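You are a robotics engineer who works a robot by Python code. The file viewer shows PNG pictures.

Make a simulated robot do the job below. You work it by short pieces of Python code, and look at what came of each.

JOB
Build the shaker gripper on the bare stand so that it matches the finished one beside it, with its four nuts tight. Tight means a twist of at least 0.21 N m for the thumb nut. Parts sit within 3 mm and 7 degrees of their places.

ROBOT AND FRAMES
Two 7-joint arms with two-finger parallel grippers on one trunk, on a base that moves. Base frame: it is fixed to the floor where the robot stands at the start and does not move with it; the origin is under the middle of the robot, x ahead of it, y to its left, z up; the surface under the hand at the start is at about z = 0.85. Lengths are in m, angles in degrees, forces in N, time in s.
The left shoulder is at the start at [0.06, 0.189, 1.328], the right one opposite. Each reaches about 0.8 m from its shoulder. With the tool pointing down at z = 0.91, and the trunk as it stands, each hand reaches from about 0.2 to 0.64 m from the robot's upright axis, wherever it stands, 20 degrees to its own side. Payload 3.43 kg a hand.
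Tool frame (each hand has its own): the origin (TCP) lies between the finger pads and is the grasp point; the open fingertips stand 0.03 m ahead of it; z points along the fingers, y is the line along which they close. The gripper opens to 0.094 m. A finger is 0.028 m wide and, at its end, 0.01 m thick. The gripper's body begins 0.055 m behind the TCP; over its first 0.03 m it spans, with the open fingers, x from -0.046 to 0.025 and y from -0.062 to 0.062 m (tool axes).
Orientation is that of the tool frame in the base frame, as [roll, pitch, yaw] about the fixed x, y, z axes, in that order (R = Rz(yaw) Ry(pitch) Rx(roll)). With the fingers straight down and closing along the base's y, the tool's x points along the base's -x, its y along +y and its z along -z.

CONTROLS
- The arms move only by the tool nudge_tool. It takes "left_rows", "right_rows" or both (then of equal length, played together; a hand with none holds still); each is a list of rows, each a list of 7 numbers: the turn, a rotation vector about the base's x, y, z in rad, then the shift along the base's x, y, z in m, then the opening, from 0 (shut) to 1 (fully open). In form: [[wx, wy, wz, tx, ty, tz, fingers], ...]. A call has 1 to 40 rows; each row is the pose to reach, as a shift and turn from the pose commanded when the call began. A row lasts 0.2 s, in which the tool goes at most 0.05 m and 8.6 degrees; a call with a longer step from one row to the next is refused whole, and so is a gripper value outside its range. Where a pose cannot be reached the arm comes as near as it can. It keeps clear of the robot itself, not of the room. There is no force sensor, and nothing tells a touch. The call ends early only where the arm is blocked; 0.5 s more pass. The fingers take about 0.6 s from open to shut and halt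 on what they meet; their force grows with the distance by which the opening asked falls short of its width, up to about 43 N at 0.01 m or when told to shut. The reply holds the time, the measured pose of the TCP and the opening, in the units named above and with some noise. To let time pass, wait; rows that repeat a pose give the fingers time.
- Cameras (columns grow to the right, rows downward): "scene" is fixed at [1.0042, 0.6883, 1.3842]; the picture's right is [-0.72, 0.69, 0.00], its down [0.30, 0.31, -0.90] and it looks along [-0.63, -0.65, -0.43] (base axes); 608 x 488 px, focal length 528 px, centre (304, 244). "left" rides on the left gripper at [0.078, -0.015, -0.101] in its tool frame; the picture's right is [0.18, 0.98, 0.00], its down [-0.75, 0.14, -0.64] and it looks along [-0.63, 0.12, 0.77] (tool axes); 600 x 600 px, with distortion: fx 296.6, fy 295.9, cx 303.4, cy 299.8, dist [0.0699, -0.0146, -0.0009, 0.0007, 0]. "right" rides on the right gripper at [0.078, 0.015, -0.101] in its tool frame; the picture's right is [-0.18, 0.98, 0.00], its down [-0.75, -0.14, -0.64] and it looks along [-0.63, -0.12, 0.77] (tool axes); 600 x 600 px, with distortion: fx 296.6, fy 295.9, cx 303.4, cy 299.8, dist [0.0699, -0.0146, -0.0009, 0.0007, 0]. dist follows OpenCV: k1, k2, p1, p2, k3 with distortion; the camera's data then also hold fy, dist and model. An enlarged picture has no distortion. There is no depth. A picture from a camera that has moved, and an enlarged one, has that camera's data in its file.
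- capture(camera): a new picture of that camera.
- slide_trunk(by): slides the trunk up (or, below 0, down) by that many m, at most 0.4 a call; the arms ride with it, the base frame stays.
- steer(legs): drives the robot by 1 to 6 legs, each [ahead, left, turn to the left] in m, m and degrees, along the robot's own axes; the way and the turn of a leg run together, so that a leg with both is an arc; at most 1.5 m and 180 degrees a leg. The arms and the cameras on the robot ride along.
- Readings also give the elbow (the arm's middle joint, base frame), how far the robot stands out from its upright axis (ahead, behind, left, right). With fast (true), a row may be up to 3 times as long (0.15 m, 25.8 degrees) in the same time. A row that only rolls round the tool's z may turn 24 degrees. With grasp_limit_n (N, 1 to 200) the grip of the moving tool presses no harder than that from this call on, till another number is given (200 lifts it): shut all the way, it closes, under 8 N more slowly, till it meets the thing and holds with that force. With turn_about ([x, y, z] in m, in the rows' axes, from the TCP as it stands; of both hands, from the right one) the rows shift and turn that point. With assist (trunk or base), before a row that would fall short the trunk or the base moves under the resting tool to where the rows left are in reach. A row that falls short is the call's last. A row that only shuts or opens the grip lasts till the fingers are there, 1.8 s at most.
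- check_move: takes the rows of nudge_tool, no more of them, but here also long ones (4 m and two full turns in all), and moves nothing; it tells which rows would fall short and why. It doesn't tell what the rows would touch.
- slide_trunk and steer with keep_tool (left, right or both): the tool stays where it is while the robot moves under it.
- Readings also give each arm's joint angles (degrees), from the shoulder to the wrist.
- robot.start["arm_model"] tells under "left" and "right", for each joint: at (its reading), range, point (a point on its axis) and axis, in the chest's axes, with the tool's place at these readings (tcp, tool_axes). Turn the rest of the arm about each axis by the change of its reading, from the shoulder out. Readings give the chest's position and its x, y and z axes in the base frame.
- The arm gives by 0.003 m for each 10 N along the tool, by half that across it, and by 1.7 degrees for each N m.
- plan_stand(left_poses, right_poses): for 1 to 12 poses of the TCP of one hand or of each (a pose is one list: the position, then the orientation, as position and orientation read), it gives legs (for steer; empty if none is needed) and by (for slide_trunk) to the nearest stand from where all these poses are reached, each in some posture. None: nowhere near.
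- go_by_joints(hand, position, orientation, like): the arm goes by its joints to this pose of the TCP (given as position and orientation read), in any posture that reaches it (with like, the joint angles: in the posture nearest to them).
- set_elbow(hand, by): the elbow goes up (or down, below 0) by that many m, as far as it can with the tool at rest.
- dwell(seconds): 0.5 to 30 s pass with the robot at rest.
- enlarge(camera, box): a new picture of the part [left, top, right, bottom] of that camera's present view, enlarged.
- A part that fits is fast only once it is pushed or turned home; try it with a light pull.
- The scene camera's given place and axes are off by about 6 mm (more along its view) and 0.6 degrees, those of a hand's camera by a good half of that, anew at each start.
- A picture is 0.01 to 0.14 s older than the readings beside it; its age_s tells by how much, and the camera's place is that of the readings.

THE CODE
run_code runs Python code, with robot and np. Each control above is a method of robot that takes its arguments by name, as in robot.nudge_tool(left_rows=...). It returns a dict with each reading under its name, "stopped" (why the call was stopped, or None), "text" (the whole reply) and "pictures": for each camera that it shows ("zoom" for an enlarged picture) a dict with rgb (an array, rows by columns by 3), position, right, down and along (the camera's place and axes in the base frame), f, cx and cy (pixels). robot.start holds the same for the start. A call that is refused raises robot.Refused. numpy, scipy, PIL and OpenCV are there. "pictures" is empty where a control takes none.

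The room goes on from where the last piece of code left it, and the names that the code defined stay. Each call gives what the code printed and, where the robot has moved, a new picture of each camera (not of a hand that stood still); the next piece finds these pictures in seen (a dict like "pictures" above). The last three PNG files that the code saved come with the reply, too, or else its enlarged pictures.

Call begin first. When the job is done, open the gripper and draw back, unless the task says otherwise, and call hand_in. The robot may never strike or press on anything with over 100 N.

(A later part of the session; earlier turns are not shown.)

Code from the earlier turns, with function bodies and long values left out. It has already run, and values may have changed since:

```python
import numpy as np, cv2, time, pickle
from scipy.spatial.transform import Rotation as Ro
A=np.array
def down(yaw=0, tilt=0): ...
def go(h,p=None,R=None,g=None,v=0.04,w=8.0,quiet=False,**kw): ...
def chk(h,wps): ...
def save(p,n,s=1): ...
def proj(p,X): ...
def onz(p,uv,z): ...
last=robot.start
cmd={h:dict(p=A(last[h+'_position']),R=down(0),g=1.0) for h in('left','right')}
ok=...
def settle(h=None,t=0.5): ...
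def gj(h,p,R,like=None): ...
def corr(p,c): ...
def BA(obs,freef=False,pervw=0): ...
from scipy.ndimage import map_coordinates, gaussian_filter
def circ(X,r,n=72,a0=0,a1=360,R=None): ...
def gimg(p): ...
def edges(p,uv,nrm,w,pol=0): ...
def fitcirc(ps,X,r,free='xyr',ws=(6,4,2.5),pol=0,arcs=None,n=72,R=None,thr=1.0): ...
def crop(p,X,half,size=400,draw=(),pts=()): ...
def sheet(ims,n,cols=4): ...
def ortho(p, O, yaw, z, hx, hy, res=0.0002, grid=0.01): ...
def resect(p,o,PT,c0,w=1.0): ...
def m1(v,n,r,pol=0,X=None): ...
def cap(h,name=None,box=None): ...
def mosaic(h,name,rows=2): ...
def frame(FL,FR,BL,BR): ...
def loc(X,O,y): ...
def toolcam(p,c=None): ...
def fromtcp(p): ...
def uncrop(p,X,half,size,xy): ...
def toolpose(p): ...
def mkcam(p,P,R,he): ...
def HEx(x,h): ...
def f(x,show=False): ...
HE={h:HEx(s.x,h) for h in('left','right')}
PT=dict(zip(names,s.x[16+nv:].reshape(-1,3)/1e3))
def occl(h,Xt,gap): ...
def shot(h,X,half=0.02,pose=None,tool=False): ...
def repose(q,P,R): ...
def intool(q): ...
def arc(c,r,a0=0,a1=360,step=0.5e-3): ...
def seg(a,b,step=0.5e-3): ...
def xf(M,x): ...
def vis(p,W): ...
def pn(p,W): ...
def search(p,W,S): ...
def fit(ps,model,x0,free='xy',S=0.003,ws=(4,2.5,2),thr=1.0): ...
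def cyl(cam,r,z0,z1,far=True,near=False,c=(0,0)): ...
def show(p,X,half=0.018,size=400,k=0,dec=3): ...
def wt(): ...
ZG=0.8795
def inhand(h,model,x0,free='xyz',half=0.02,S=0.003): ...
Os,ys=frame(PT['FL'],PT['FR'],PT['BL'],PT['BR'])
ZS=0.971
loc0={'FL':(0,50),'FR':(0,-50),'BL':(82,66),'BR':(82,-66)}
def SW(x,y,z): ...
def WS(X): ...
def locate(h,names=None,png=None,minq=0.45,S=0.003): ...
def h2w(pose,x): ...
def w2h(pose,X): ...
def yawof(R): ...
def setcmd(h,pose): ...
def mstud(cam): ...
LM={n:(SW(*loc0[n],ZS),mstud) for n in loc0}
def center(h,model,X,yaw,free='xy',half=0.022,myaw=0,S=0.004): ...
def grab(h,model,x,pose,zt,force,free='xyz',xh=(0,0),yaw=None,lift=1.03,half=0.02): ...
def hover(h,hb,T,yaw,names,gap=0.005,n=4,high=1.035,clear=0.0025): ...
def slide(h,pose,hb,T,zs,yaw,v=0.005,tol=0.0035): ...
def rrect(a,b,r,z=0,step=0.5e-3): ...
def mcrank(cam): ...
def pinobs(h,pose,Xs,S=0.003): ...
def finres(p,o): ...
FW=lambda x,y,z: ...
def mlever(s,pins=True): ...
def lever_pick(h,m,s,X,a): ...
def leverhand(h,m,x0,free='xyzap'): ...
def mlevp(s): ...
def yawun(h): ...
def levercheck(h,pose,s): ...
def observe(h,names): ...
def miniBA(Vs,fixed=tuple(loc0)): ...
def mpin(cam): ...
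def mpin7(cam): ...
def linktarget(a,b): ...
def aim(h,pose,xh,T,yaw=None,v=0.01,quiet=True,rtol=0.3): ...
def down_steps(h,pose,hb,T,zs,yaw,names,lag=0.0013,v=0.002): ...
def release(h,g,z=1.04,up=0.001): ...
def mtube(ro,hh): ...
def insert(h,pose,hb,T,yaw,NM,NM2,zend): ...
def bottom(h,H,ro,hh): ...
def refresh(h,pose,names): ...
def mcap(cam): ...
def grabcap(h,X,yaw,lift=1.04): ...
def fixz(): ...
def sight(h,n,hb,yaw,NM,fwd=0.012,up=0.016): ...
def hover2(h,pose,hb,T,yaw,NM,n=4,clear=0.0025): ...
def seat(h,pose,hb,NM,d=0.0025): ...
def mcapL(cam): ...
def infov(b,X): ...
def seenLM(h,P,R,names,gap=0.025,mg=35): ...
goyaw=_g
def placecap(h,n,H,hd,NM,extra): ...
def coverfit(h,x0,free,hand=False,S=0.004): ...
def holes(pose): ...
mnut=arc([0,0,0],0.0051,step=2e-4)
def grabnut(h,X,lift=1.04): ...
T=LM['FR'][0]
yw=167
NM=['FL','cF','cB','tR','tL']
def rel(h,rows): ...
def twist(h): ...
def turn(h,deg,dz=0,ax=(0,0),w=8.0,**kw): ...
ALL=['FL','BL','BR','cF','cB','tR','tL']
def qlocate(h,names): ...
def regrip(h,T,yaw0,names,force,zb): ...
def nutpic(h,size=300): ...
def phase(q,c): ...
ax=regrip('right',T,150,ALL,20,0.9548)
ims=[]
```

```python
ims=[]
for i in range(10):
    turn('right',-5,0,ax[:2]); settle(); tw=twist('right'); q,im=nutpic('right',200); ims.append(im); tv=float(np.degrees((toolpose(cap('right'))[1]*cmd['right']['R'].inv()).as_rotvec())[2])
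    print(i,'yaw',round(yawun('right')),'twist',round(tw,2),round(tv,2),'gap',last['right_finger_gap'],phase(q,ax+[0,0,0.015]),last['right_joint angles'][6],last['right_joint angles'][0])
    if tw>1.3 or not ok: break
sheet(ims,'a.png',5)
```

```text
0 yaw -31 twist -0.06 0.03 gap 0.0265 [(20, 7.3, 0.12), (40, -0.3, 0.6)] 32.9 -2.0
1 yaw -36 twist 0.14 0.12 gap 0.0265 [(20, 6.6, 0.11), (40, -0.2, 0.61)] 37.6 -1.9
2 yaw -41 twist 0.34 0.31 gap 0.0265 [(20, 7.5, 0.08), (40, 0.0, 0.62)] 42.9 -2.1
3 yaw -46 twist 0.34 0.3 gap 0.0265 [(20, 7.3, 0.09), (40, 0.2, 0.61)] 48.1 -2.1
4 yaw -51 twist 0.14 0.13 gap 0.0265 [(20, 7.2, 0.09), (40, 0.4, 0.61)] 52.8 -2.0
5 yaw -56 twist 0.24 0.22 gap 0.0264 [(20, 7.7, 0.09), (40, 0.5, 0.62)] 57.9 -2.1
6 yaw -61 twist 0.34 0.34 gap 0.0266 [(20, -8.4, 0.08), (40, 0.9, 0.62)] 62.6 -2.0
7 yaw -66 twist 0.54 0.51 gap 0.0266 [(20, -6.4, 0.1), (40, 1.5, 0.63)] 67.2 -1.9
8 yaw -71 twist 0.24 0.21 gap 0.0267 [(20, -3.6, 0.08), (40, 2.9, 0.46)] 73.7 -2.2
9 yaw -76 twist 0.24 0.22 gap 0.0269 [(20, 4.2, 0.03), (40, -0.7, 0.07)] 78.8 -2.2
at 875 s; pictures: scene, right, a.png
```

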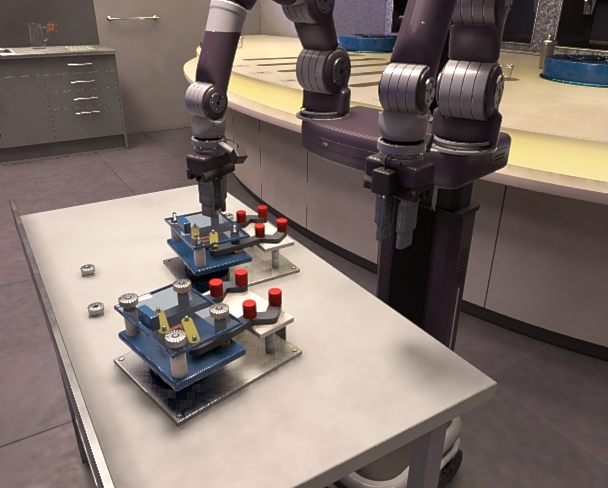

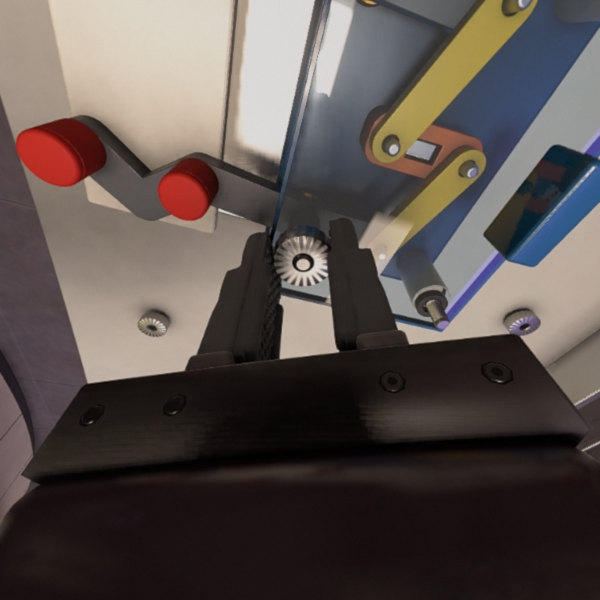

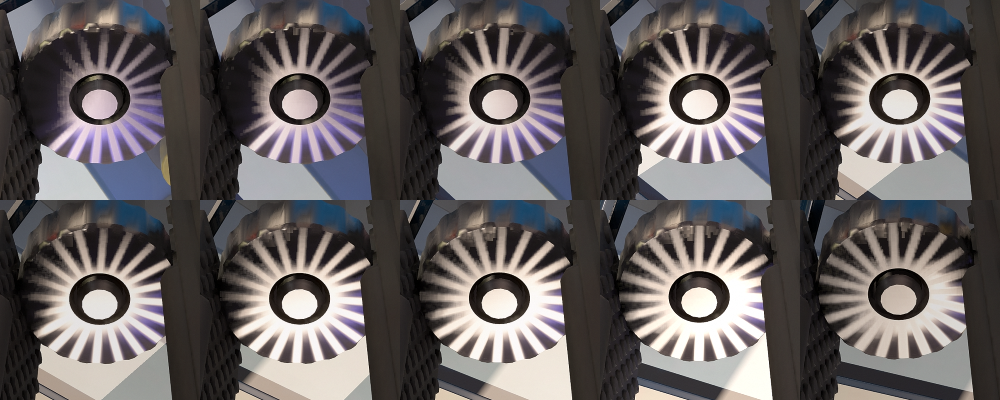

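```python
def nutstate(h,zt=-0.019):
    p=shot(h,[0,0,-zt],0.018,tool=True); q=intool(p); x,k=fit(q,mnut,[0,0,zt,0],'xy',S=0.002); c=x[:3]
    t=np.radians(np.arange(0,360,0.5)); g=gimg(q).sum(-1); Z=0; N=0
    for r in(0.008,0.009,0.010,0.011,0.012):
        uv=proj(q,c+r*np.stack([np.cos(t),np.sin(t),0*t],1)); v=map_coordinates(g,[uv[:,1],uv[:,0]],order=1); v=v-gaussian_filter(v,18,mode='wrap')
        m=np.abs(np.sin(t))<0.8; Z+=(v*m*np.exp(20j*t)).sum(); N+=np.abs(v*m).sum()
    tv=float(np.degrees((p['R']*cmd[h]['R'].inv()).as_rotvec())[2])
    return float(np.degrees(np.angle(Z))/20),float(abs(Z)/N),tv,c,crop(q,[0,0,zt],0.017,200)
def tighten(h,ax,n,step=5,stop=1.5):
    ims=[]; pr=None; tot=0
    for i in range(n):
        if i: turn(h,-step,0,ax[:2]); settle()
        ph,mag,tv,c,im=nutstate(h); ims.append(im); d=0 if pr is None else (ph-pr+6)%18-6; pr=ph; tot+=d
        print(i,'yaw',round(yawun(h)),'twist',round(tv,2),'slip',round(d,1),'nut turned',round(i*step-tot,1),'mag',round(mag,2),'centre',np.round(c[:2]*1e3,1),'gap',last[h+'_finger_gap'])
        if tv>stop or not ok: break
    return ims
ax=regrip('right',T,-15,ALL,45,0.954)
sheet(tighten('right',ax,16),'a.png',8)
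```

```text
regrip: axis in hand [ -0.1   0.  -34.1] gap 0.0271 twist -0.01
0 yaw -15 twist -0.04 slip 0 nut turned 0 mag 0.54 centre [ 0.3 -0.1] gap 0.0271
1 yaw -20 twist 0.2 slip 0.1 nut turned 4.9 mag 0.63 centre [ 0.2 -0.1] gap 0.0271
2 yaw -25 twist 0.5 slip 0.0 nut turned 9.9 mag 0.71 centre [ 0.2 -0.1] gap 0.0271
3 yaw -30 twist 0.31 slip -0.0 nut turned 14.9 mag 0.72 centre [ 0.1 -0.1] gap 0.0271
4 yaw -35 twist 0.51 slip -0.1 nut turned 20.0 mag 0.72 centre [ 0.1 -0.2] gap 0.0271
5 yaw -40 twist 0.97 slip 0.1 nut turned 24.9 mag 0.72 centre [ 0.1 -0.2] gap 0.0271
6 yaw -45 twist 0.99 slip 5.0 nut turned 24.9 mag 0.73 centre [ 0.7 -0.1] gap 0.0267
7 yaw -50 twist 0.57 slip 5.5 nut turned 24.4 mag 0.73 centre [ 0.2 -0.1] gap 0.0267
8 yaw -55 twist 0.09 slip 5.4 nut turned 24.0 mag 0.73 centre [ 0.7 -0.2] gap 0.0264
9 yaw -60 twist 0.49 slip 4.6 nut turned 24.4 mag 0.72 centre [ 0.3 -0.1] gap 0.0262
10 yaw -65 twist 0.84 slip 4.6 nut turned 24.8 mag 0.73 centre [ 0.4 -0.2] gap 0.0263
11 yaw -70 twist 0.98 slip 4.8 nut turned 25.0 mag 0.72 centre [ 1.2 -0.1] gap 0.0266
12 yaw -75 twist 0.9 slip 5.1 nut turned 24.9 mag 0.72 centre [ 0.3 -0.2] gap 0.0265
13 yaw -80 twist 0.31 slip 5.6 nut turned 24.2 mag 0.71 centre [-0.5 -0.2] gap 0.0265
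14 yaw -85 twist 0.13 slip 5.1 nut turned 24.2 mag 0.71 centre [ 0.3 -0.2] gap 0.0264
15 yaw -90 twist 0.54 slip 4.6 nut turned 24.6 mag 0.71 centre [ 0.1 -0.1] gap 0.0258
at 899 s; pictures: scene, right, a.png
```

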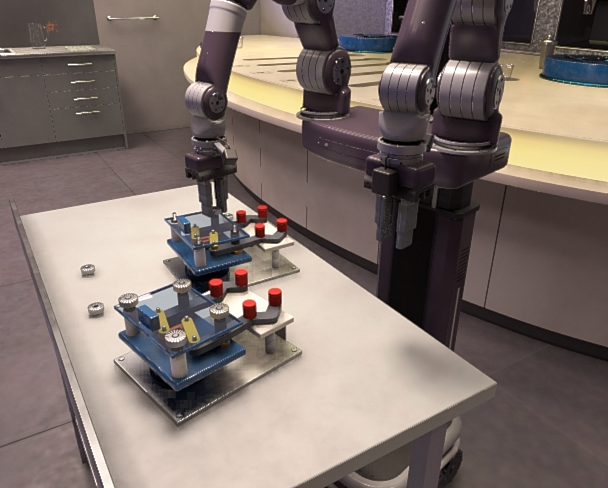

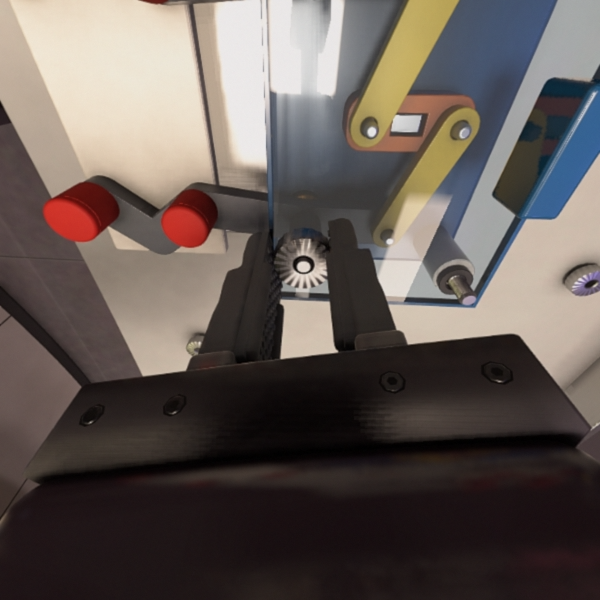

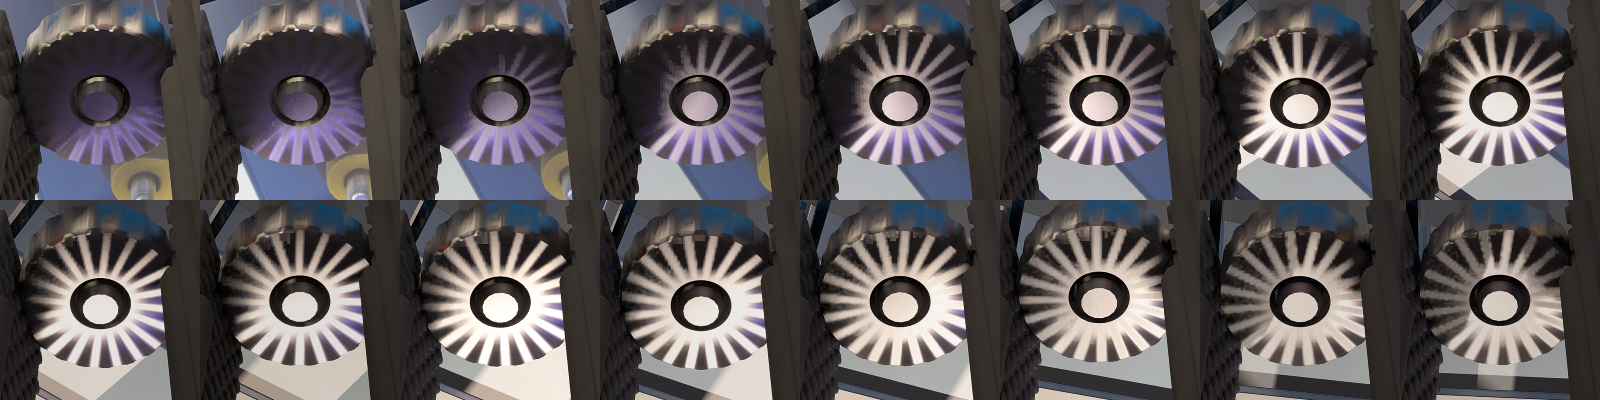

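```python
def letgo(h):
    go(h,g=0.42,quiet=True); go(h,cmd[h]['p']+[0,0,0.03],v=0.015,quiet=True); go(h,cmd[h]['p']*[1,1,0]+[0,0,1.04],quiet=True)
letgo('right'); settle(); pose=locate('right',list(loc0)); X=SW(0,-50,0.970); p=shot('right',X,0.02,pose); im0=crop(p,X,0.02,400)
X=PT['nut4']
goyaw('right',[X[0],X[1],1.04],-110,g=0.45); go('right',[X[0],X[1],ZG+0.03],quiet=True); settle()
H,ims=grabnut('right',X); hb=H[:3]-[0,0,0.015]
T=LM['BR'][0]; yw=ys+65; NM=['FL','FR','cF','tR','tL']
goyaw('right',SW(40,-110,1.04),-20)
pose=hover('right',hb,T,yw,NM,n=3)
pose=down_steps('right',pose,hb,T,[0.9712,0.968,0.964,0.961],yw,NM,lag=0.0015)
sheet([im0]+ims,'a.png')
```

```text
locate ['FR', 'BR'] corr [-0.3 -0.4 -0.6 -0.1 -0.  -0.6] res 0.4 sd [0.12 0.2  0.32] true-cmd [-0.3  1.2  0.8] [-0.34 -0.18  0.07]
 part [ 0.2647 -0.3362  0.8647  0.    ] 1.0 in hand frame [ -1.8   0.3 -47.3]
 part [ 0.2648 -0.3352  0.8647  0.    ] 0.91 in hand frame [  0.1  -0.5 -21.4]
 settled [ 0.2637 -0.3353  0.8835] err [-1.2 -0.2 -0.2] rot [-0.2 -0.3 -0.1] gap 0.0264
<string>:53: RuntimeWarning: Mean of empty slice.
numpy/_core/_methods.py:136: RuntimeWarning: invalid value encountered in divide
  ret = um.true_divide(
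Traceback (most recent call last):
  File "code105", line 7, in <module>
    H,ims=grabnut('right',X); hb=H[:3]-[0,0,0.015]
          ~~~~~~~^^^^^^^^^^^
  File "code95", line 9, in grabnut
    z1=0.8647-np.mean(zs); H,q=inhand(h,mnut,[0,0,z1,0],'xy',0.018); print(' z by readings',np.round(A(zs),4))
                               ~~~~~~^^^^^^^^^^^^^^^^^^^^^^^^^^^^^^
  File "code32", line 6, in inhand
    p=shot(h,[-x0[0],x0[1],-x0[2]],half,tool=True); q=intool(p); x,k=fit(q,model,x0,free,S=S,ws=(4,3,2,2)); print(' in hand',np.round(x[:3]*1e3,2),np.round(x[3:],2),k); return x,q
                                                                     ~~~^^^^^^^^^^^^^^^^^^^^^^^^^^^^^^^^^^
ValueError: cannot convert float NaN to integer
at 914 s; pictures: scene, right, 2495_zoom.png, 2498_zoom.png, 2509_zoom.png
```

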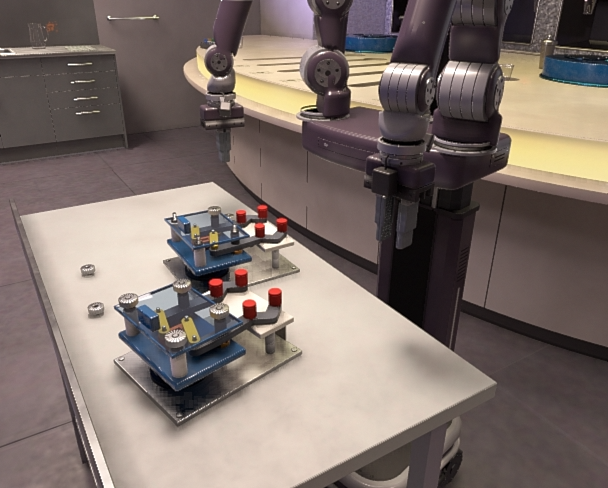

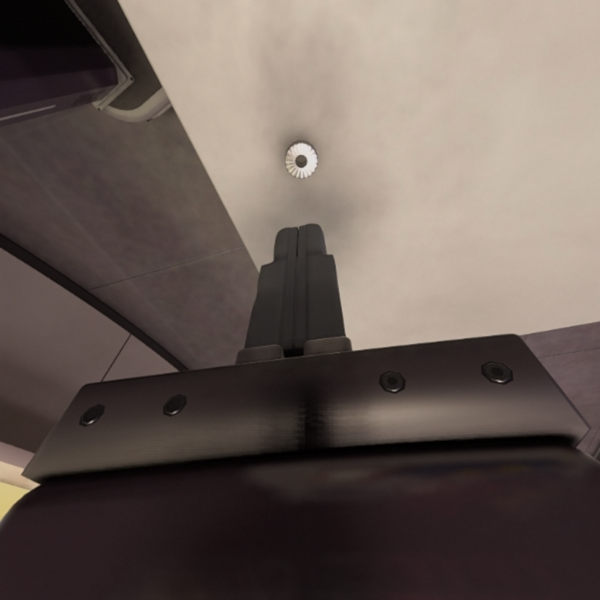

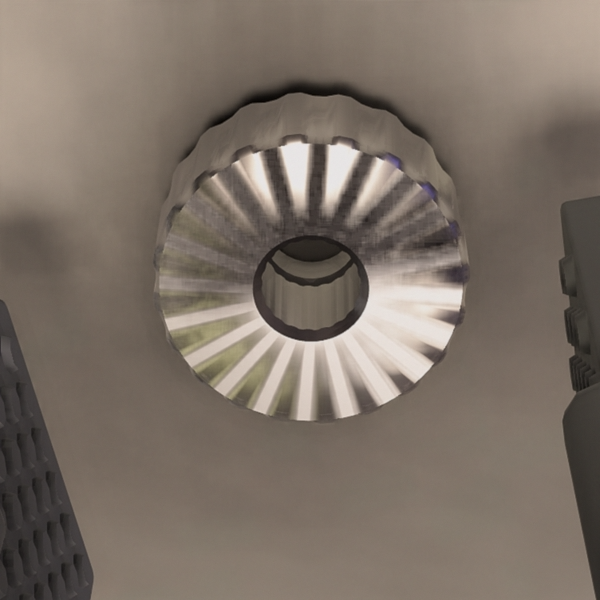

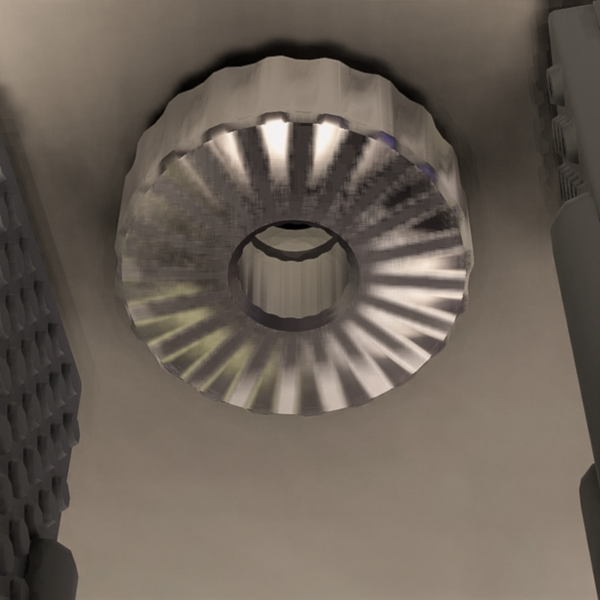

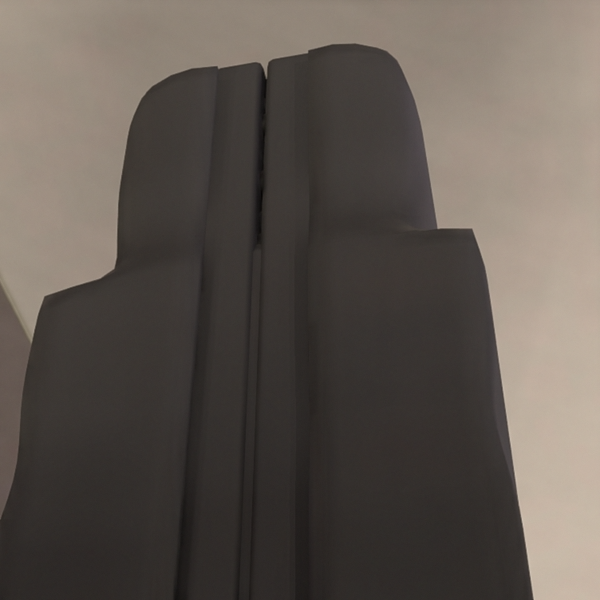

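```python
print(last['right_finger_gap'],last['right_position'],cmd['right'])
p=cap('right'); q=mkcam(p,*toolpose(p),HE['right']); X=onz(q,(301,160),0.8647); print(X,'was at',PT['nut4'])
p=shot('right',X,0.025); x,k=fit(p,mnut,[*X,0],'xy'); print(x,k); ims=[crop(p,x[:3],0.022,488)]
z=cap('scene',None,[185,185,265,250]); save(np.hstack([ims[0],z['rgb']]),'a.png')
```

```text
0.0 [0.2647, -0.3358, 1.0395] {'p': array([ 0.2649, -0.3351,  1.04  ]), 'R': Rotation.from_matrix(array([[ 0.3398,  0.9405, -0.0018],
                            [ 0.9405, -0.3398, -0.0046],
                            [-0.0049, -0.0002, -1.    ]])), 'g': 0}
[ 0.2639 -0.333   0.8647] was at [ 0.2629 -0.3363  0.8622]
[ 0.2635 -0.3339  0.8647  0.      0.      0.    ] 1.0
at 914 s; pictures: a.png
```

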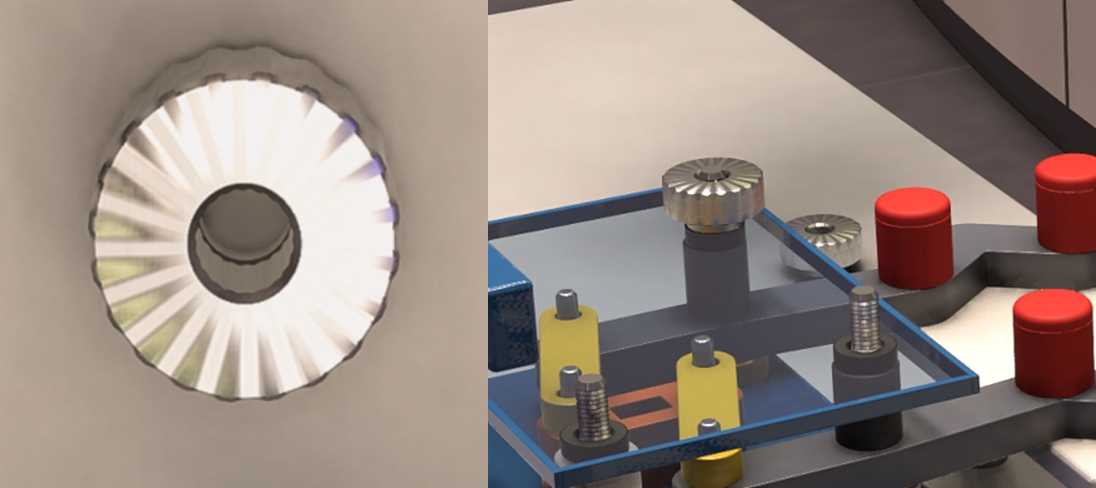

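```python
import inspect
h='right'
go(h,g=0.45,quiet=True)
goyaw(h,[0.2635,-0.3339,ZG+0.03],-110,0.45); settle(h)
x,pose,im=center(h,mnut,[0.2635,-0.3339,0.8647],0,'xy',0.018,S=0.004)
print(x,pose[0])
p=shot(h,x[:3],0.03,pose)
save(sheet([im,crop(p,x[:3],0.03,400)]),'a.png') if False else None
from PIL import Image
Image.fromarray(np.hstack([cv2.resize(np.asarray(im),(500,500)),cv2.resize(np.asarray(crop(p,x[:3],0.03,500)),(500,500))])).save('a.png')
```

```text
 settled [ 0.2624 -0.334   0.9089] err [-1.1 -0.1 -0.6] rot [-0.2 -0.   0.2] gap 0.042
 part [ 0.2627 -0.333   0.8647  0.    ] 1.0 in hand frame [ -2.    0.5 -43.6]
[ 0.2627 -0.333   0.8647  0.      0.      0.    ] [ 0.2615 -0.3346  0.9083]
at 916 s; pictures: scene, right, a.png
```

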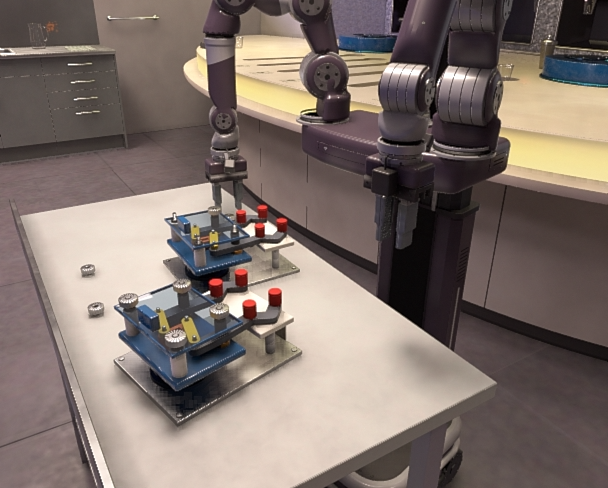

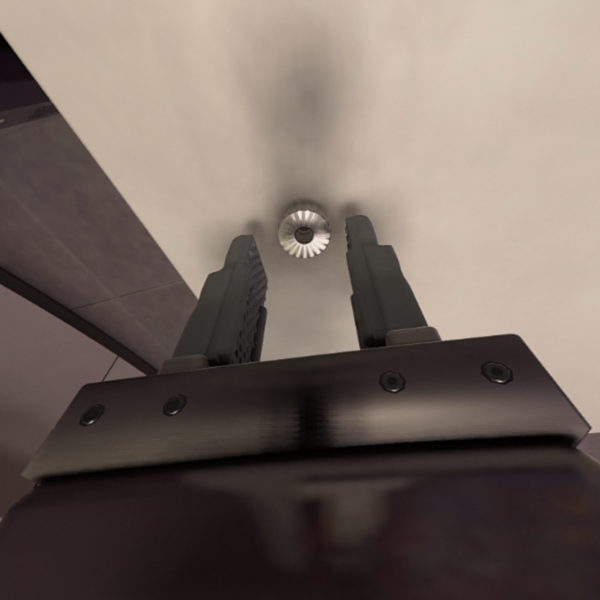

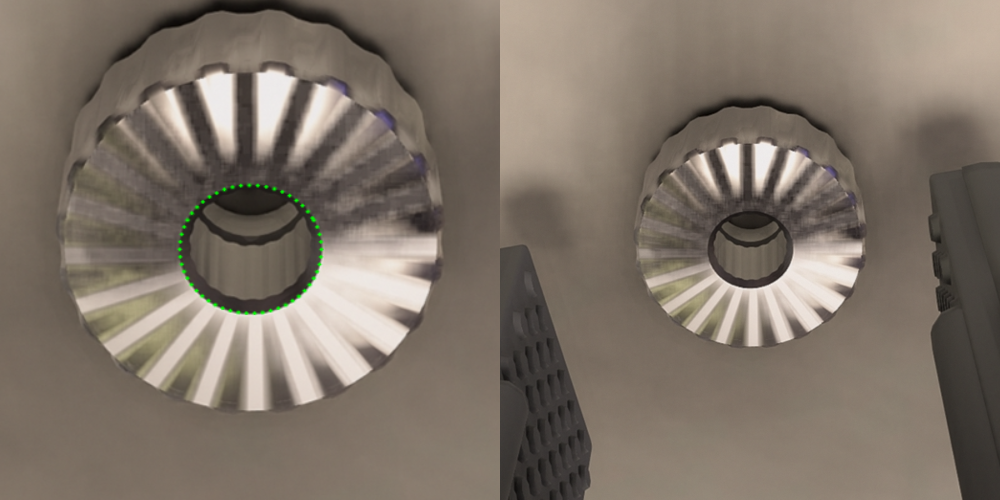

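```python
aim(h,pose,A([0,0,-0.022]),x[:3]); settle(); x,pose,im=center(h,mnut,x[:3],0,'xy',0.018,S=0.002)
aim(h,pose,A([0,0,-0.018]),x[:3]); settle(h)
x,pose,im0=center(h,mnut,x[:3],0,'xy',0.018,S=0.002)
p0=cap(h,None,[200,160,420,380])
go(h,g=0,grasp_limit_n=45,quiet=True); settle(h,1.0)
p1=cap(h,None,[200,160,420,380])
Image.fromarray(np.hstack([p0['rgb'],p1['rgb']])).save('a.png')
```

```text
part [ 0.2626 -0.3326  0.8647  0.    ] 0.7 in hand frame [  0.3   0.  -23.8]
 settled [ 0.263  -0.3336  0.882 ] err [ 0.4 -1.  -0.7] rot [-0.1  0.1  0.1] gap 0.042
 part [ 0.2635 -0.3335  0.8647  0.    ] 0.97 in hand frame [ -0.7   0.3 -16.9]
 settled [ 0.2626 -0.3338  0.8817] err [-0.  -1.2 -1. ] rot [ 0.1  0.2 -0. ] gap 0.0266
at 920 s; pictures: scene, right, a.png
```

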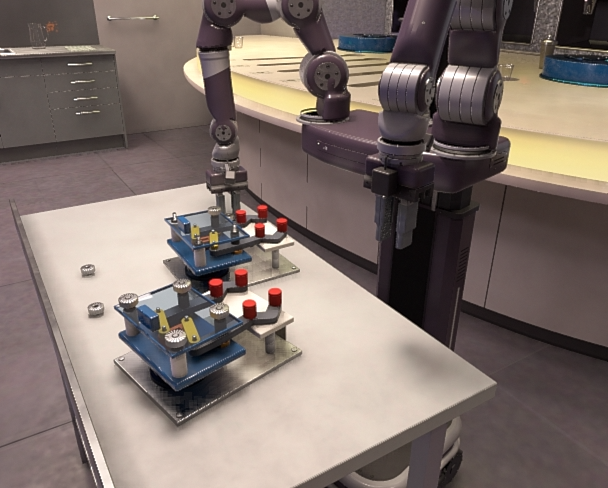

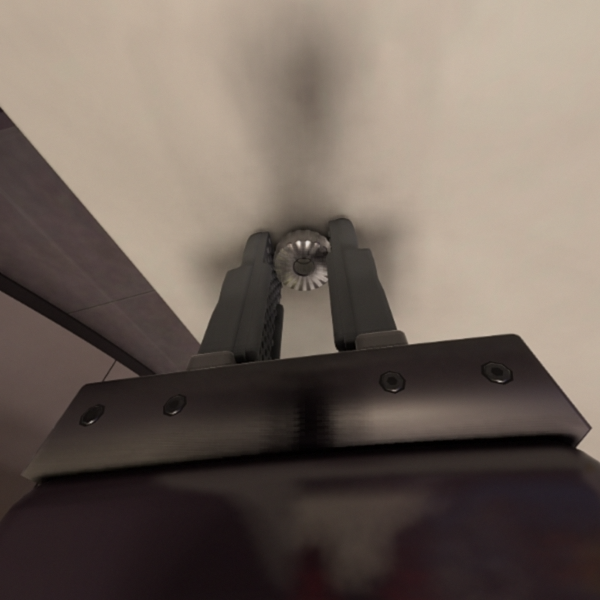

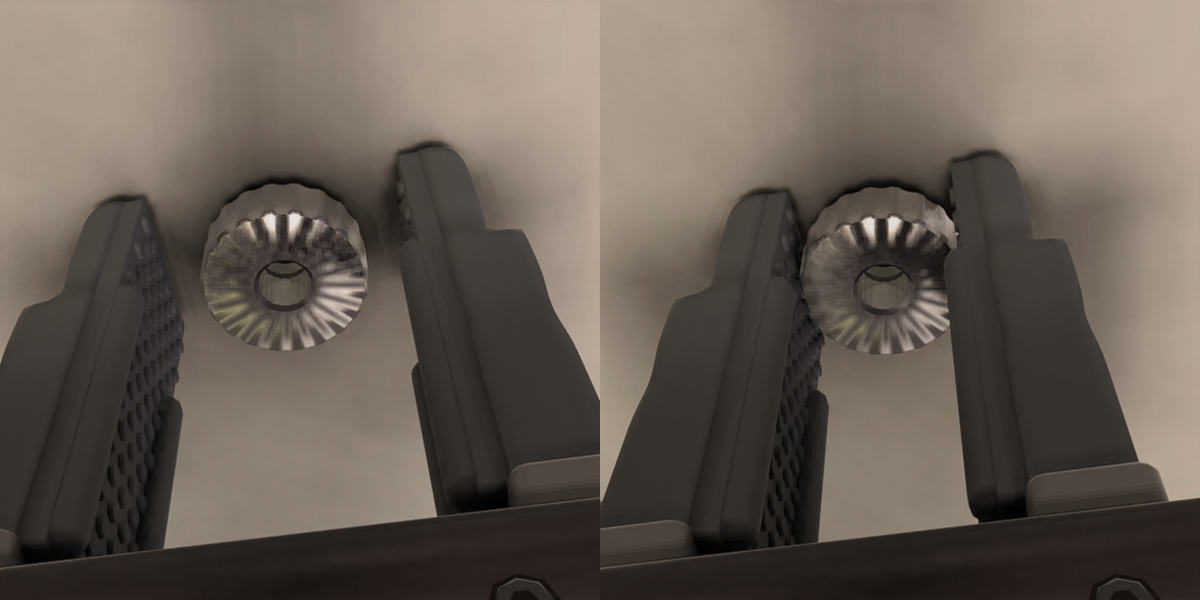

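```python
ims=[]
H,q=inhand(h,mnut,[0,0,-0.0172,0],'xy',0.018); ims.append(crop(q,[0,0,-0.0172],0.022,300))
for dz in (0.002,0.003,0.005):
    go(h,cmd[h]['p']+[0,0,dz],v=0.004,quiet=True); settle(h)
    H,q=inhand(h,mnut,[0,0,-0.0172,0],'xy',0.018); ims.append(crop(q,[0,0,-0.0172],0.022,300))
    if last['right_finger_gap']<0.025: break
sheet(ims,'a.png')
```

```text
in hand [  0.28   0.01 -17.2 ] [0. 0. 0.] 0.64
 settled [ 0.2634 -0.332   0.8846] err [ 0.8  0.6 -0.1] rot [ 0.1  0.2 -0. ] gap 0.0266
 in hand [  0.3   -0.02 -17.2 ] [0. 0. 0.] 0.72
 settled [ 0.2632 -0.3344  0.8882] err [ 0.6 -1.8  0.5] rot [ 0.1  0.2 -0. ] gap 0.0266
 in hand [  0.3   -0.02 -17.2 ] [0. 0. 0.] 0.74
 settled [ 0.264  -0.3329  0.8926] err [ 1.4 -0.3 -0.1] rot [ 0.1  0.1 -0. ] gap 0.0266
 in hand [  0.26  -0.07 -17.2 ] [0. 0. 0.] 0.78
at 924 s; pictures: scene, right, a.png
```

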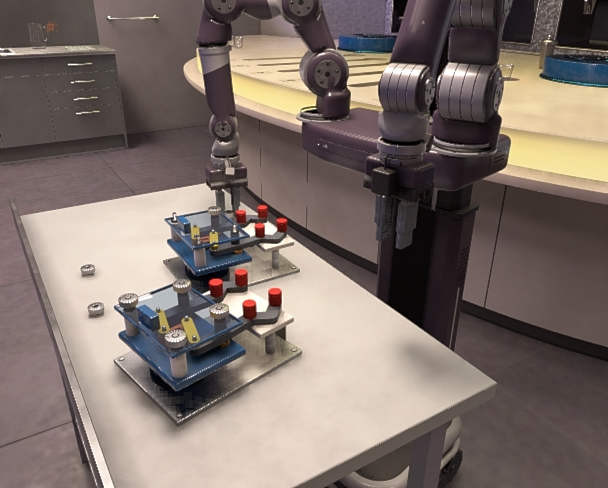

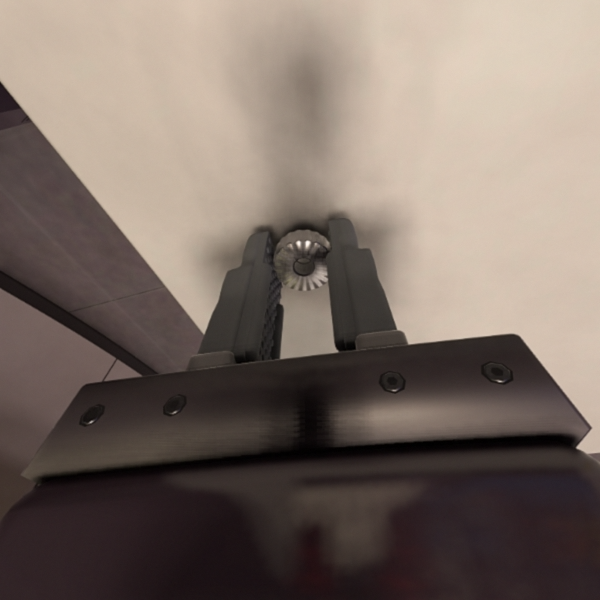

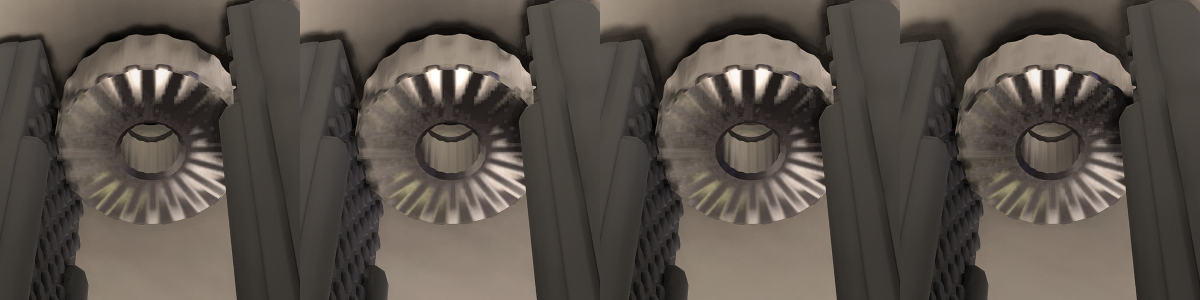

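```python
for z in (0.905,0.93,0.98,1.04):
    go(h,cmd[h]['p']*[1,1,0]+[0,0,z],v=0.02,quiet=True); print(z,last['right_finger_gap'])
    if last['right_finger_gap']<0.025: raise RuntimeError('lost')
settle()
H,q=inhand(h,mnut,[0,0,-0.0172,0],'xy',0.018)
print(loc0, {k:WS(v[0]) for k,v in LM.items()}, yawun(h), last['right_joint angles'])
Image.fromarray(np.asarray(crop(q,[0,0,-0.0172],0.022,300))).save('a.png')
```

```text
0.905 0.0266
0.93 0.0266
0.98 0.0266
1.04 0.0266
 in hand [  0.28  -0.04 -17.2 ] [0. 0. 0.] 0.79
{'FL': (0, 50), 'FR': (0, -50), 'BL': (82, 66), 'BR': (82, -66)} {'FL': array([  0.,  50., 971.]), 'FR': array([ -0., -50., 971.]), 'BL': array([ 82.,  66., 971.]), 'BR': array([ 82., -66., 971.]), 'cF': array([ 25.98,  -0.17, 943.9 ]), 'cB': array([ 63.97,   0.35, 943.9 ]), 'tR': array([ 45.5 , -50.25, 943.9 ]), 'tL': array([ 45.49,  50.28, 943.9 ])} -109.89102628674931 [36.9, -2.0, 37.9, 124.7, -0.4, 19.3, 73.6]
at 928 s; pictures: scene, right, a.png
```

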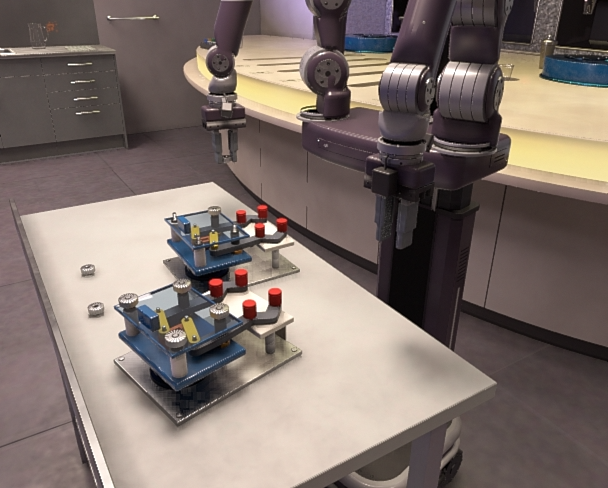

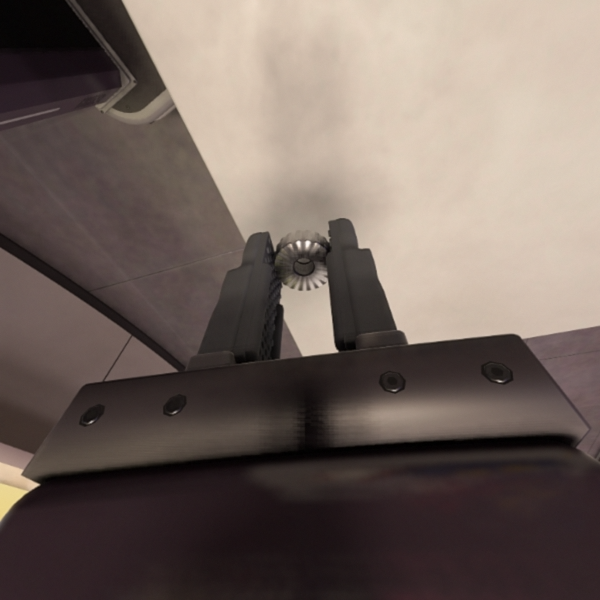

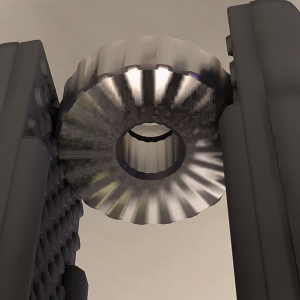

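```python
ALL2=['FL','FR','BL','BR','cF','cB','tR','tL']
for st in ('BR','BL','FL'):
    T=SW(*loc0[st],0.959)
    print(st)
    for yaw in range(170,-171,-20):
        P=T+[0,0,0.034]
        print('  ',yaw,[n for n in seenLM(h,P,down(yaw),ALL2,0.04) if n!=st])
hb=H[:3]-[0,0,0.015]
T=SW(82,-66,ZS); names=['FL','FR','BL','cF','cB','tR','tL']; yaw=ys+62
pose=hover(h,hb,T,yaw,names)
print(last['right_finger_gap'])
p=shot(h,T,0.03,pose); Image.fromarray(np.asarray(crop(p,T,0.03,500))).save('a.png')
```

```text
BR
   170 ['BL', 'tR', 'tL']
   150 ['BL', 'tR']
   130 ['tR']
   110 ['cB']
   90 ['FR', 'cB']
   70 ['FR']
   50 ['FR', 'cF']
   30 ['FR', 'cF', 'tR', 'tL']
   10 ['FR', 'BL', 'cF', 'cB', 'tR', 'tL']
   -10 ['cF', 'cB', 'tR']
   -30 ['cB', 'tR']
   -50 ['FR', 'cB', 'tR']
   -70 ['FR', 'cB', 'tR']
   -90 ['FR', 'cF', 'cB', 'tR']
   -110 ['FR', 'cF', 'cB']
   -130 ['cF', 'cB']
   -150 ['cF', 'cB', 'tL']
   -170 ['FL', 'cB', 'tL']
BL
   170 ['tR', 'tL']
   150 ['cF', 'cB', 'tR']
   130 ['cF', 'cB']
   110 ['FL', 'cF', 'cB']
   90 ['FL', 'cF', 'cB']
   70 ['FL', 'cB', 'tL']
   50 ['FL', 'cB', 'tL']
   30 ['cB', 'tL']
   10 ['cF', 'cB', 'tL']
   -10 ['BR', 'cF', 'cB', 'tR', 'tL']
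   -30 ['FL', 'BR', 'cF', 'cB', 'tR', 'tL']
   -50 ['FL', 'FR', 'cF', 'tR', 'tL']
   -70 ['FL']
   -90 ['FL']
   -110 ['cB']
   -130 ['cB']
   -150 ['tL']
   -170 ['BR', 'tR', 'tL']
FL
   170 ['FR', 'cF', 'cB', 'tR', 'tL']
   150 ['FR', 'BL', 'cF', 'tL']
   130 ['FR', 'BL', 'cF', 'tL']
   110 ['BL', 'cF', 'cB', 'tL']
   90 ['BL', 'cF', 'cB', 'tL']
   70 ['cF', 'cB']
   50 ['cF', 'cB', 'tR']
   30 ['FR', 'cF', 'cB', 'tR']
   10 ['FR', 'BR', 'tR', 'tL']
   -10 ['FR', 'tL']
   -30 ['FR', 'cB', 'tL']
   -50 ['cF', 'cB']
   -70 ['BL', 'cF']
   -90 ['BL', 'cF']
   -110 ['BL', 'tL']
   -130 ['BL', 'cB', 'tL']
   -150 ['cB', 'tR', 'tL']
   -170 ['FR', 'cF', 'cB', 'tR', 'tL']
 locate ['FL', 'FR', 'cF', 'tR', 'tL'] corr [-0.9  1.  -1.1 -0.5  0.5 -1.6] res 1.2 sd [0.09 0.14 0.23] true-cmd [ 0.5 -0.1 -2.5] [-0.09  0.25 -0.09]
  at [ 82.41 -66.05 976.5 ]
 locate ['FL', 'FR', 'cF', 'tR', 'tL'] corr [-1.2  1.8 -1.7 -0.6  0.5 -0.7] res 1.4 sd [0.09 0.13 0.22] true-cmd [-0.6  0.6 -0.2] [ 0.03  0.01 -0.02]
  at [ 81.26 -65.56 973.34]
 locate ['FL', 'FR', 'cF', 'tR', 'tL'] corr [ 0.1  1.3 -0.7 -0.2  0.  -1.2] res 0.7 sd [0.09 0.13 0.21] true-cmd [ 0.8  0.1 -0.2] [ 0.02 -0.03  0.01]
  at [ 82.8  -65.74 973.29]
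 locate ['FL', 'FR', 'cF', 'tR', 'tL'] corr [ 0.1  1.8 -1.2 -0.7  0.5 -2.4] res 1.3 sd [0.09 0.14 0.22] true-cmd [0.  0.3 0.2] [-0.01  0.01  0.01]
  at [ 81.96 -65.76 973.74]
0.0266
at 937 s; pictures: scene, right, a.png
```

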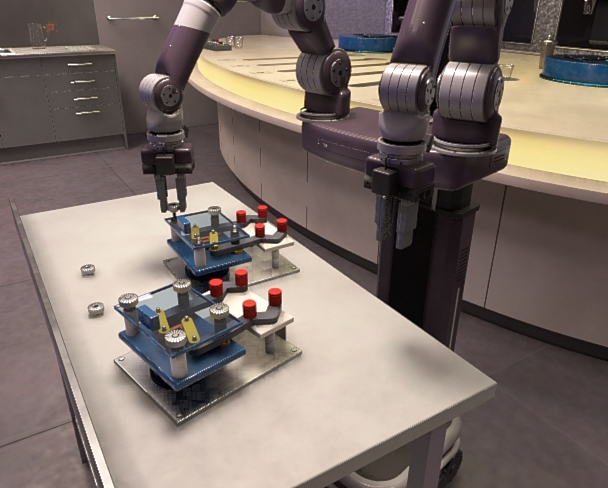

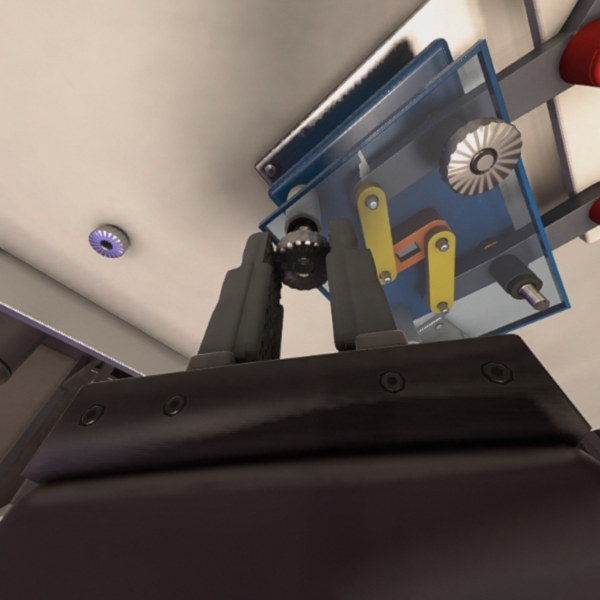

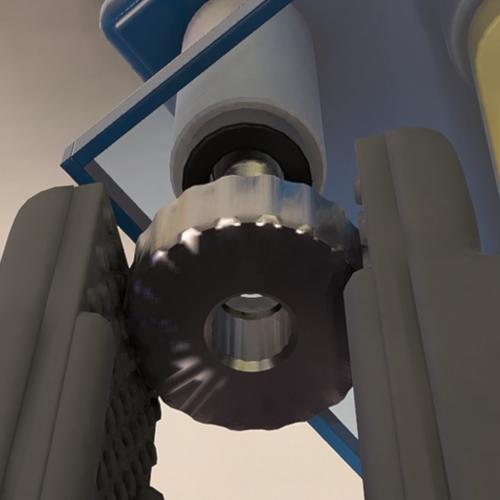

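```python
pose=down_steps(h,pose,hb,T,[0.9705,0.968,0.965,0.962,0.9595,0.958],yaw,names)
H2,q=inhand(h,mnut,[0,0,-0.0172,0],'xy',0.018)
print(last['right_finger_gap'],twist(h))
Image.fromarray(np.asarray(crop(q,[0,0,-0.0172],0.025,500))).save('a.png')
```

```text
locate ['FL', 'FR', 'cF', 'tR', 'tL'] corr [ 0.4  1.5 -0.8 -0.3  0.3 -1. ] res 1.1 sd [0.08 0.13 0.21] true-cmd [-0.2 -0.3 -0.3] [-0.01  0.02 -0.01]
  want z 970.5 at [ 81.83 -66.33 970.17]
 locate ['FL', 'FR', 'cF', 'tR', 'tL'] corr [-0.5  2.  -1.4 -0.5  0.6 -1.1] res 1.4 sd [0.08 0.13 0.21] true-cmd [-0.3  0.7  0.6] [ 0.   -0.06 -0.01]
  want z 968.0 at [ 81.58 -65.33 968.64]
 locate ['FR', 'cF', 'tR', 'tL'] corr [-0.2  0.9 -1.  -0.8  0.1 -1.4] res 1.1 sd [0.08 0.15 0.24] true-cmd [ 0.1 -0.1  0.1] [-0.03 -0.    0.05]
  want z 965.0 at [ 82.12 -66.12 965.05]
 locate ['FR', 'cF', 'tR', 'tL'] corr [ 0.1  1.2 -0.6 -0.3 -0.  -1.2] res 0.9 sd [0.08 0.15 0.23] true-cmd [ 0.4 -0.  -0.6] [ 0.03 -0.    0.01]
  want z 962.0 at [ 82.36 -65.91 961.37]
 locate ['FR', 'cF', 'tR'] corr [-1.2  1.1 -1.3 -0.4  0.2 -0.8] res 1.0 sd [0.08 0.18 0.25] true-cmd [-0.   0.1 -0.4] [-0.   -0.05  0.02]
  want z 959.5 at [ 81.97 -65.9  959.08]
 locate ['FR', 'cF', 'tR'] corr [-1.2  1.1 -1.2 -0.3  0.2 -0.8] res 0.9 sd [0.08 0.18 0.25] true-cmd [-0.   0.1  1.1] [ 0.   -0.02  0.01]
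  want z 958.0 at [ 81.97 -65.92 959.09]
 in hand [  0.19  -0.02 -17.2 ] [0. 0. 0.] 0.59
0.0266 0.06076907639881711
at 945 s; pictures: scene, right, a.png
```

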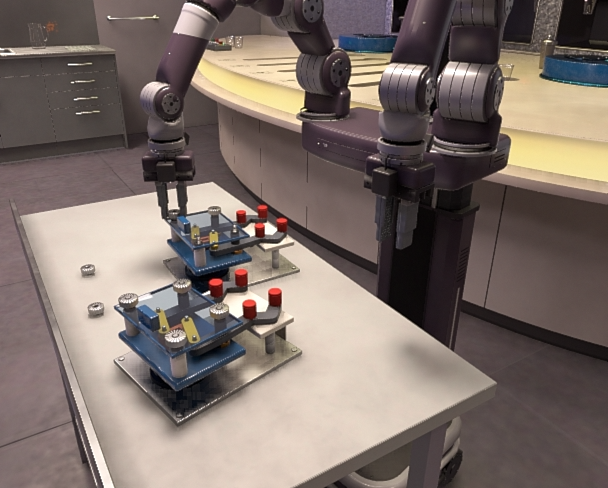

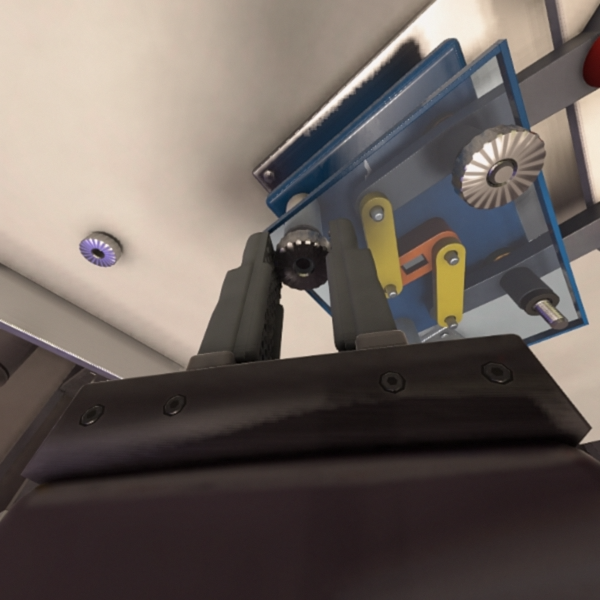

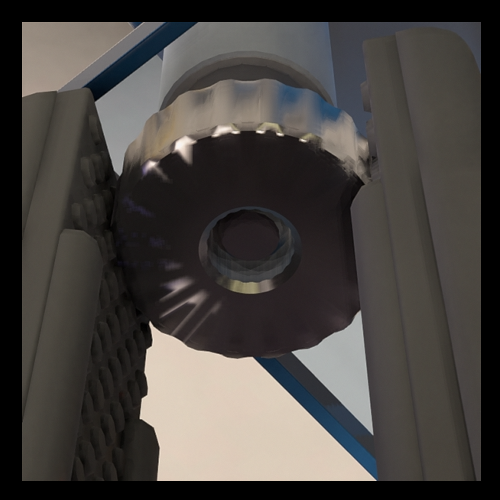

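```python
def stroke(h,ax,yaw_end,hb,names,step=70,pitch=0.0014,lim=0.55):
    global tot
    while yawun(h)>yaw_end+1:
        d=min(step,yawun(h)-yaw_end)
        t=chk(h,[(cmd[h]['p'],Ro.from_euler('z',-d,degrees=True)*cmd[h]['R'],None)])
        if 'every row' not in t: print('reach:',t[:200]); break
        turn(h,-d,-pitch*d/360,ax[:2]); settle(); tot+=d
        tw=np.mean([twist(h),float(np.degrees((cap(h)['tcp'][1]*cmd[h]['R'].inv()).as_rotvec())[2])])
        try:
            pose=qlocate(h,names); b=WS(h2w(pose,hb)); pre=(pose[0]-cmd[h]['p'])*1e3
        except Exception as e: b=pre=None
        print('yaw',round(yawun(h)),'tot',round(tot),'twist',round(tw,2),'bottom',b,'true-cmd',None if pre is None else np.round(pre,1),'gap',last[h+'_finger_gap'],'j7',last[h+'_joint angles'][6])
        if tw>lim or not ok: return False
    return True
tot=0
stroke(h,hb,-160,hb,names)
H2,q=inhand(h,mnut,[0,0,-0.0172,0],'xy',0.018)
Image.fromarray(np.asarray(crop(q,[0,0,-0.0172],0.02,400))).save('a.png')
```

```text
yaw -21 tot 70 twist -0.04 bottom [ 81.96 -66.06 958.68] true-cmd [-0.1 -0.2  1. ] gap 0.0266 j7 17.4
yaw -91 tot 140 twist -0.14 bottom [ 81.89 -65.95 958.66] true-cmd [-0.4 -0.   1.2] gap 0.0266 j7 87.7
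yaw -160 tot 209 twist -0.1 bottom [ 82.29 -65.95 958.45] true-cmd [ 0.1 -0.   1.3] gap 0.0266 j7 157.3
 in hand [  0.14  -0.04 -17.2 ] [0. 0. 0.] 0.68
at 952 s; pictures: scene, right, a.png
```

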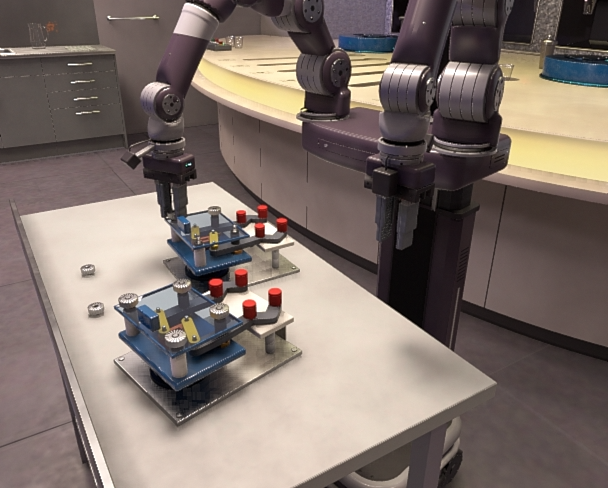

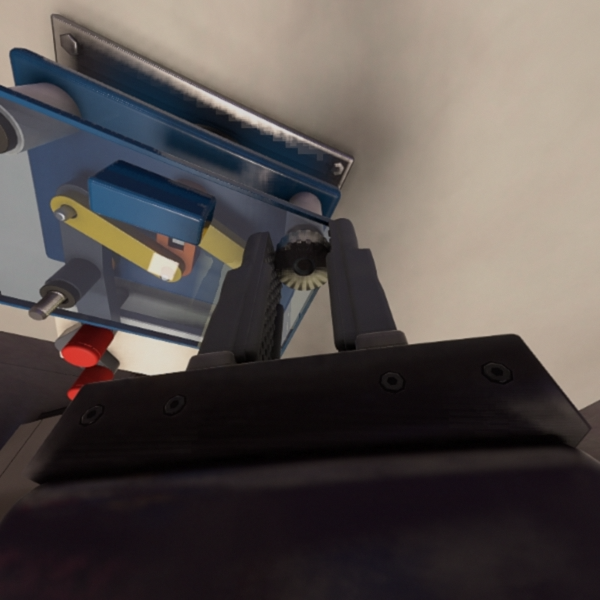

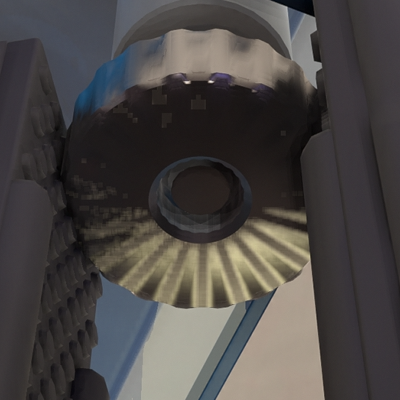

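```python
ax=regrip(h,T,160,names,30,0.9584)
go(h,cmd[h]['p']+[0,0,-0.0005],quiet=True)
r=stroke(h,ax,-160,ax,names,step=80)
H2,q=inhand(h,mnut,[0,0,-0.019,0],'xy',0.018)
Image.fromarray(np.asarray(crop(q,[0,0,-0.019],0.02,400))).save('a.png')
```

```text
regrip: axis in hand [ -0.4  -0.2 -33.6] gap 0.0267 twist -0.0
yaw 80 tot 289 twist -0.0 bottom [ 82.98 -66.63 958.98] true-cmd [ 0.5 -1.   1. ] gap 0.0267 j7 -82.2
yaw 0 tot 369 twist -0.1 bottom [ 82.23 -66.14 957.46] true-cmd [ 0.  -0.4 -0.2] gap 0.0267 j7 -2.4
yaw -80 tot 449 twist -0.1 bottom [ 81.89 -66.36 957.2 ] true-cmd [-0.5 -0.5 -0.1] gap 0.0267 j7 77.7
yaw -160 tot 529 twist -0.2 bottom [ 81.87 -65.95 957.15] true-cmd [-0.5 -0.1  0.1] gap 0.0267 j7 157.3
 in hand [ -0.24  -0.25 -19.  ] [0. 0. 0.] 0.74
at 978 s; pictures: scene, a.png
```

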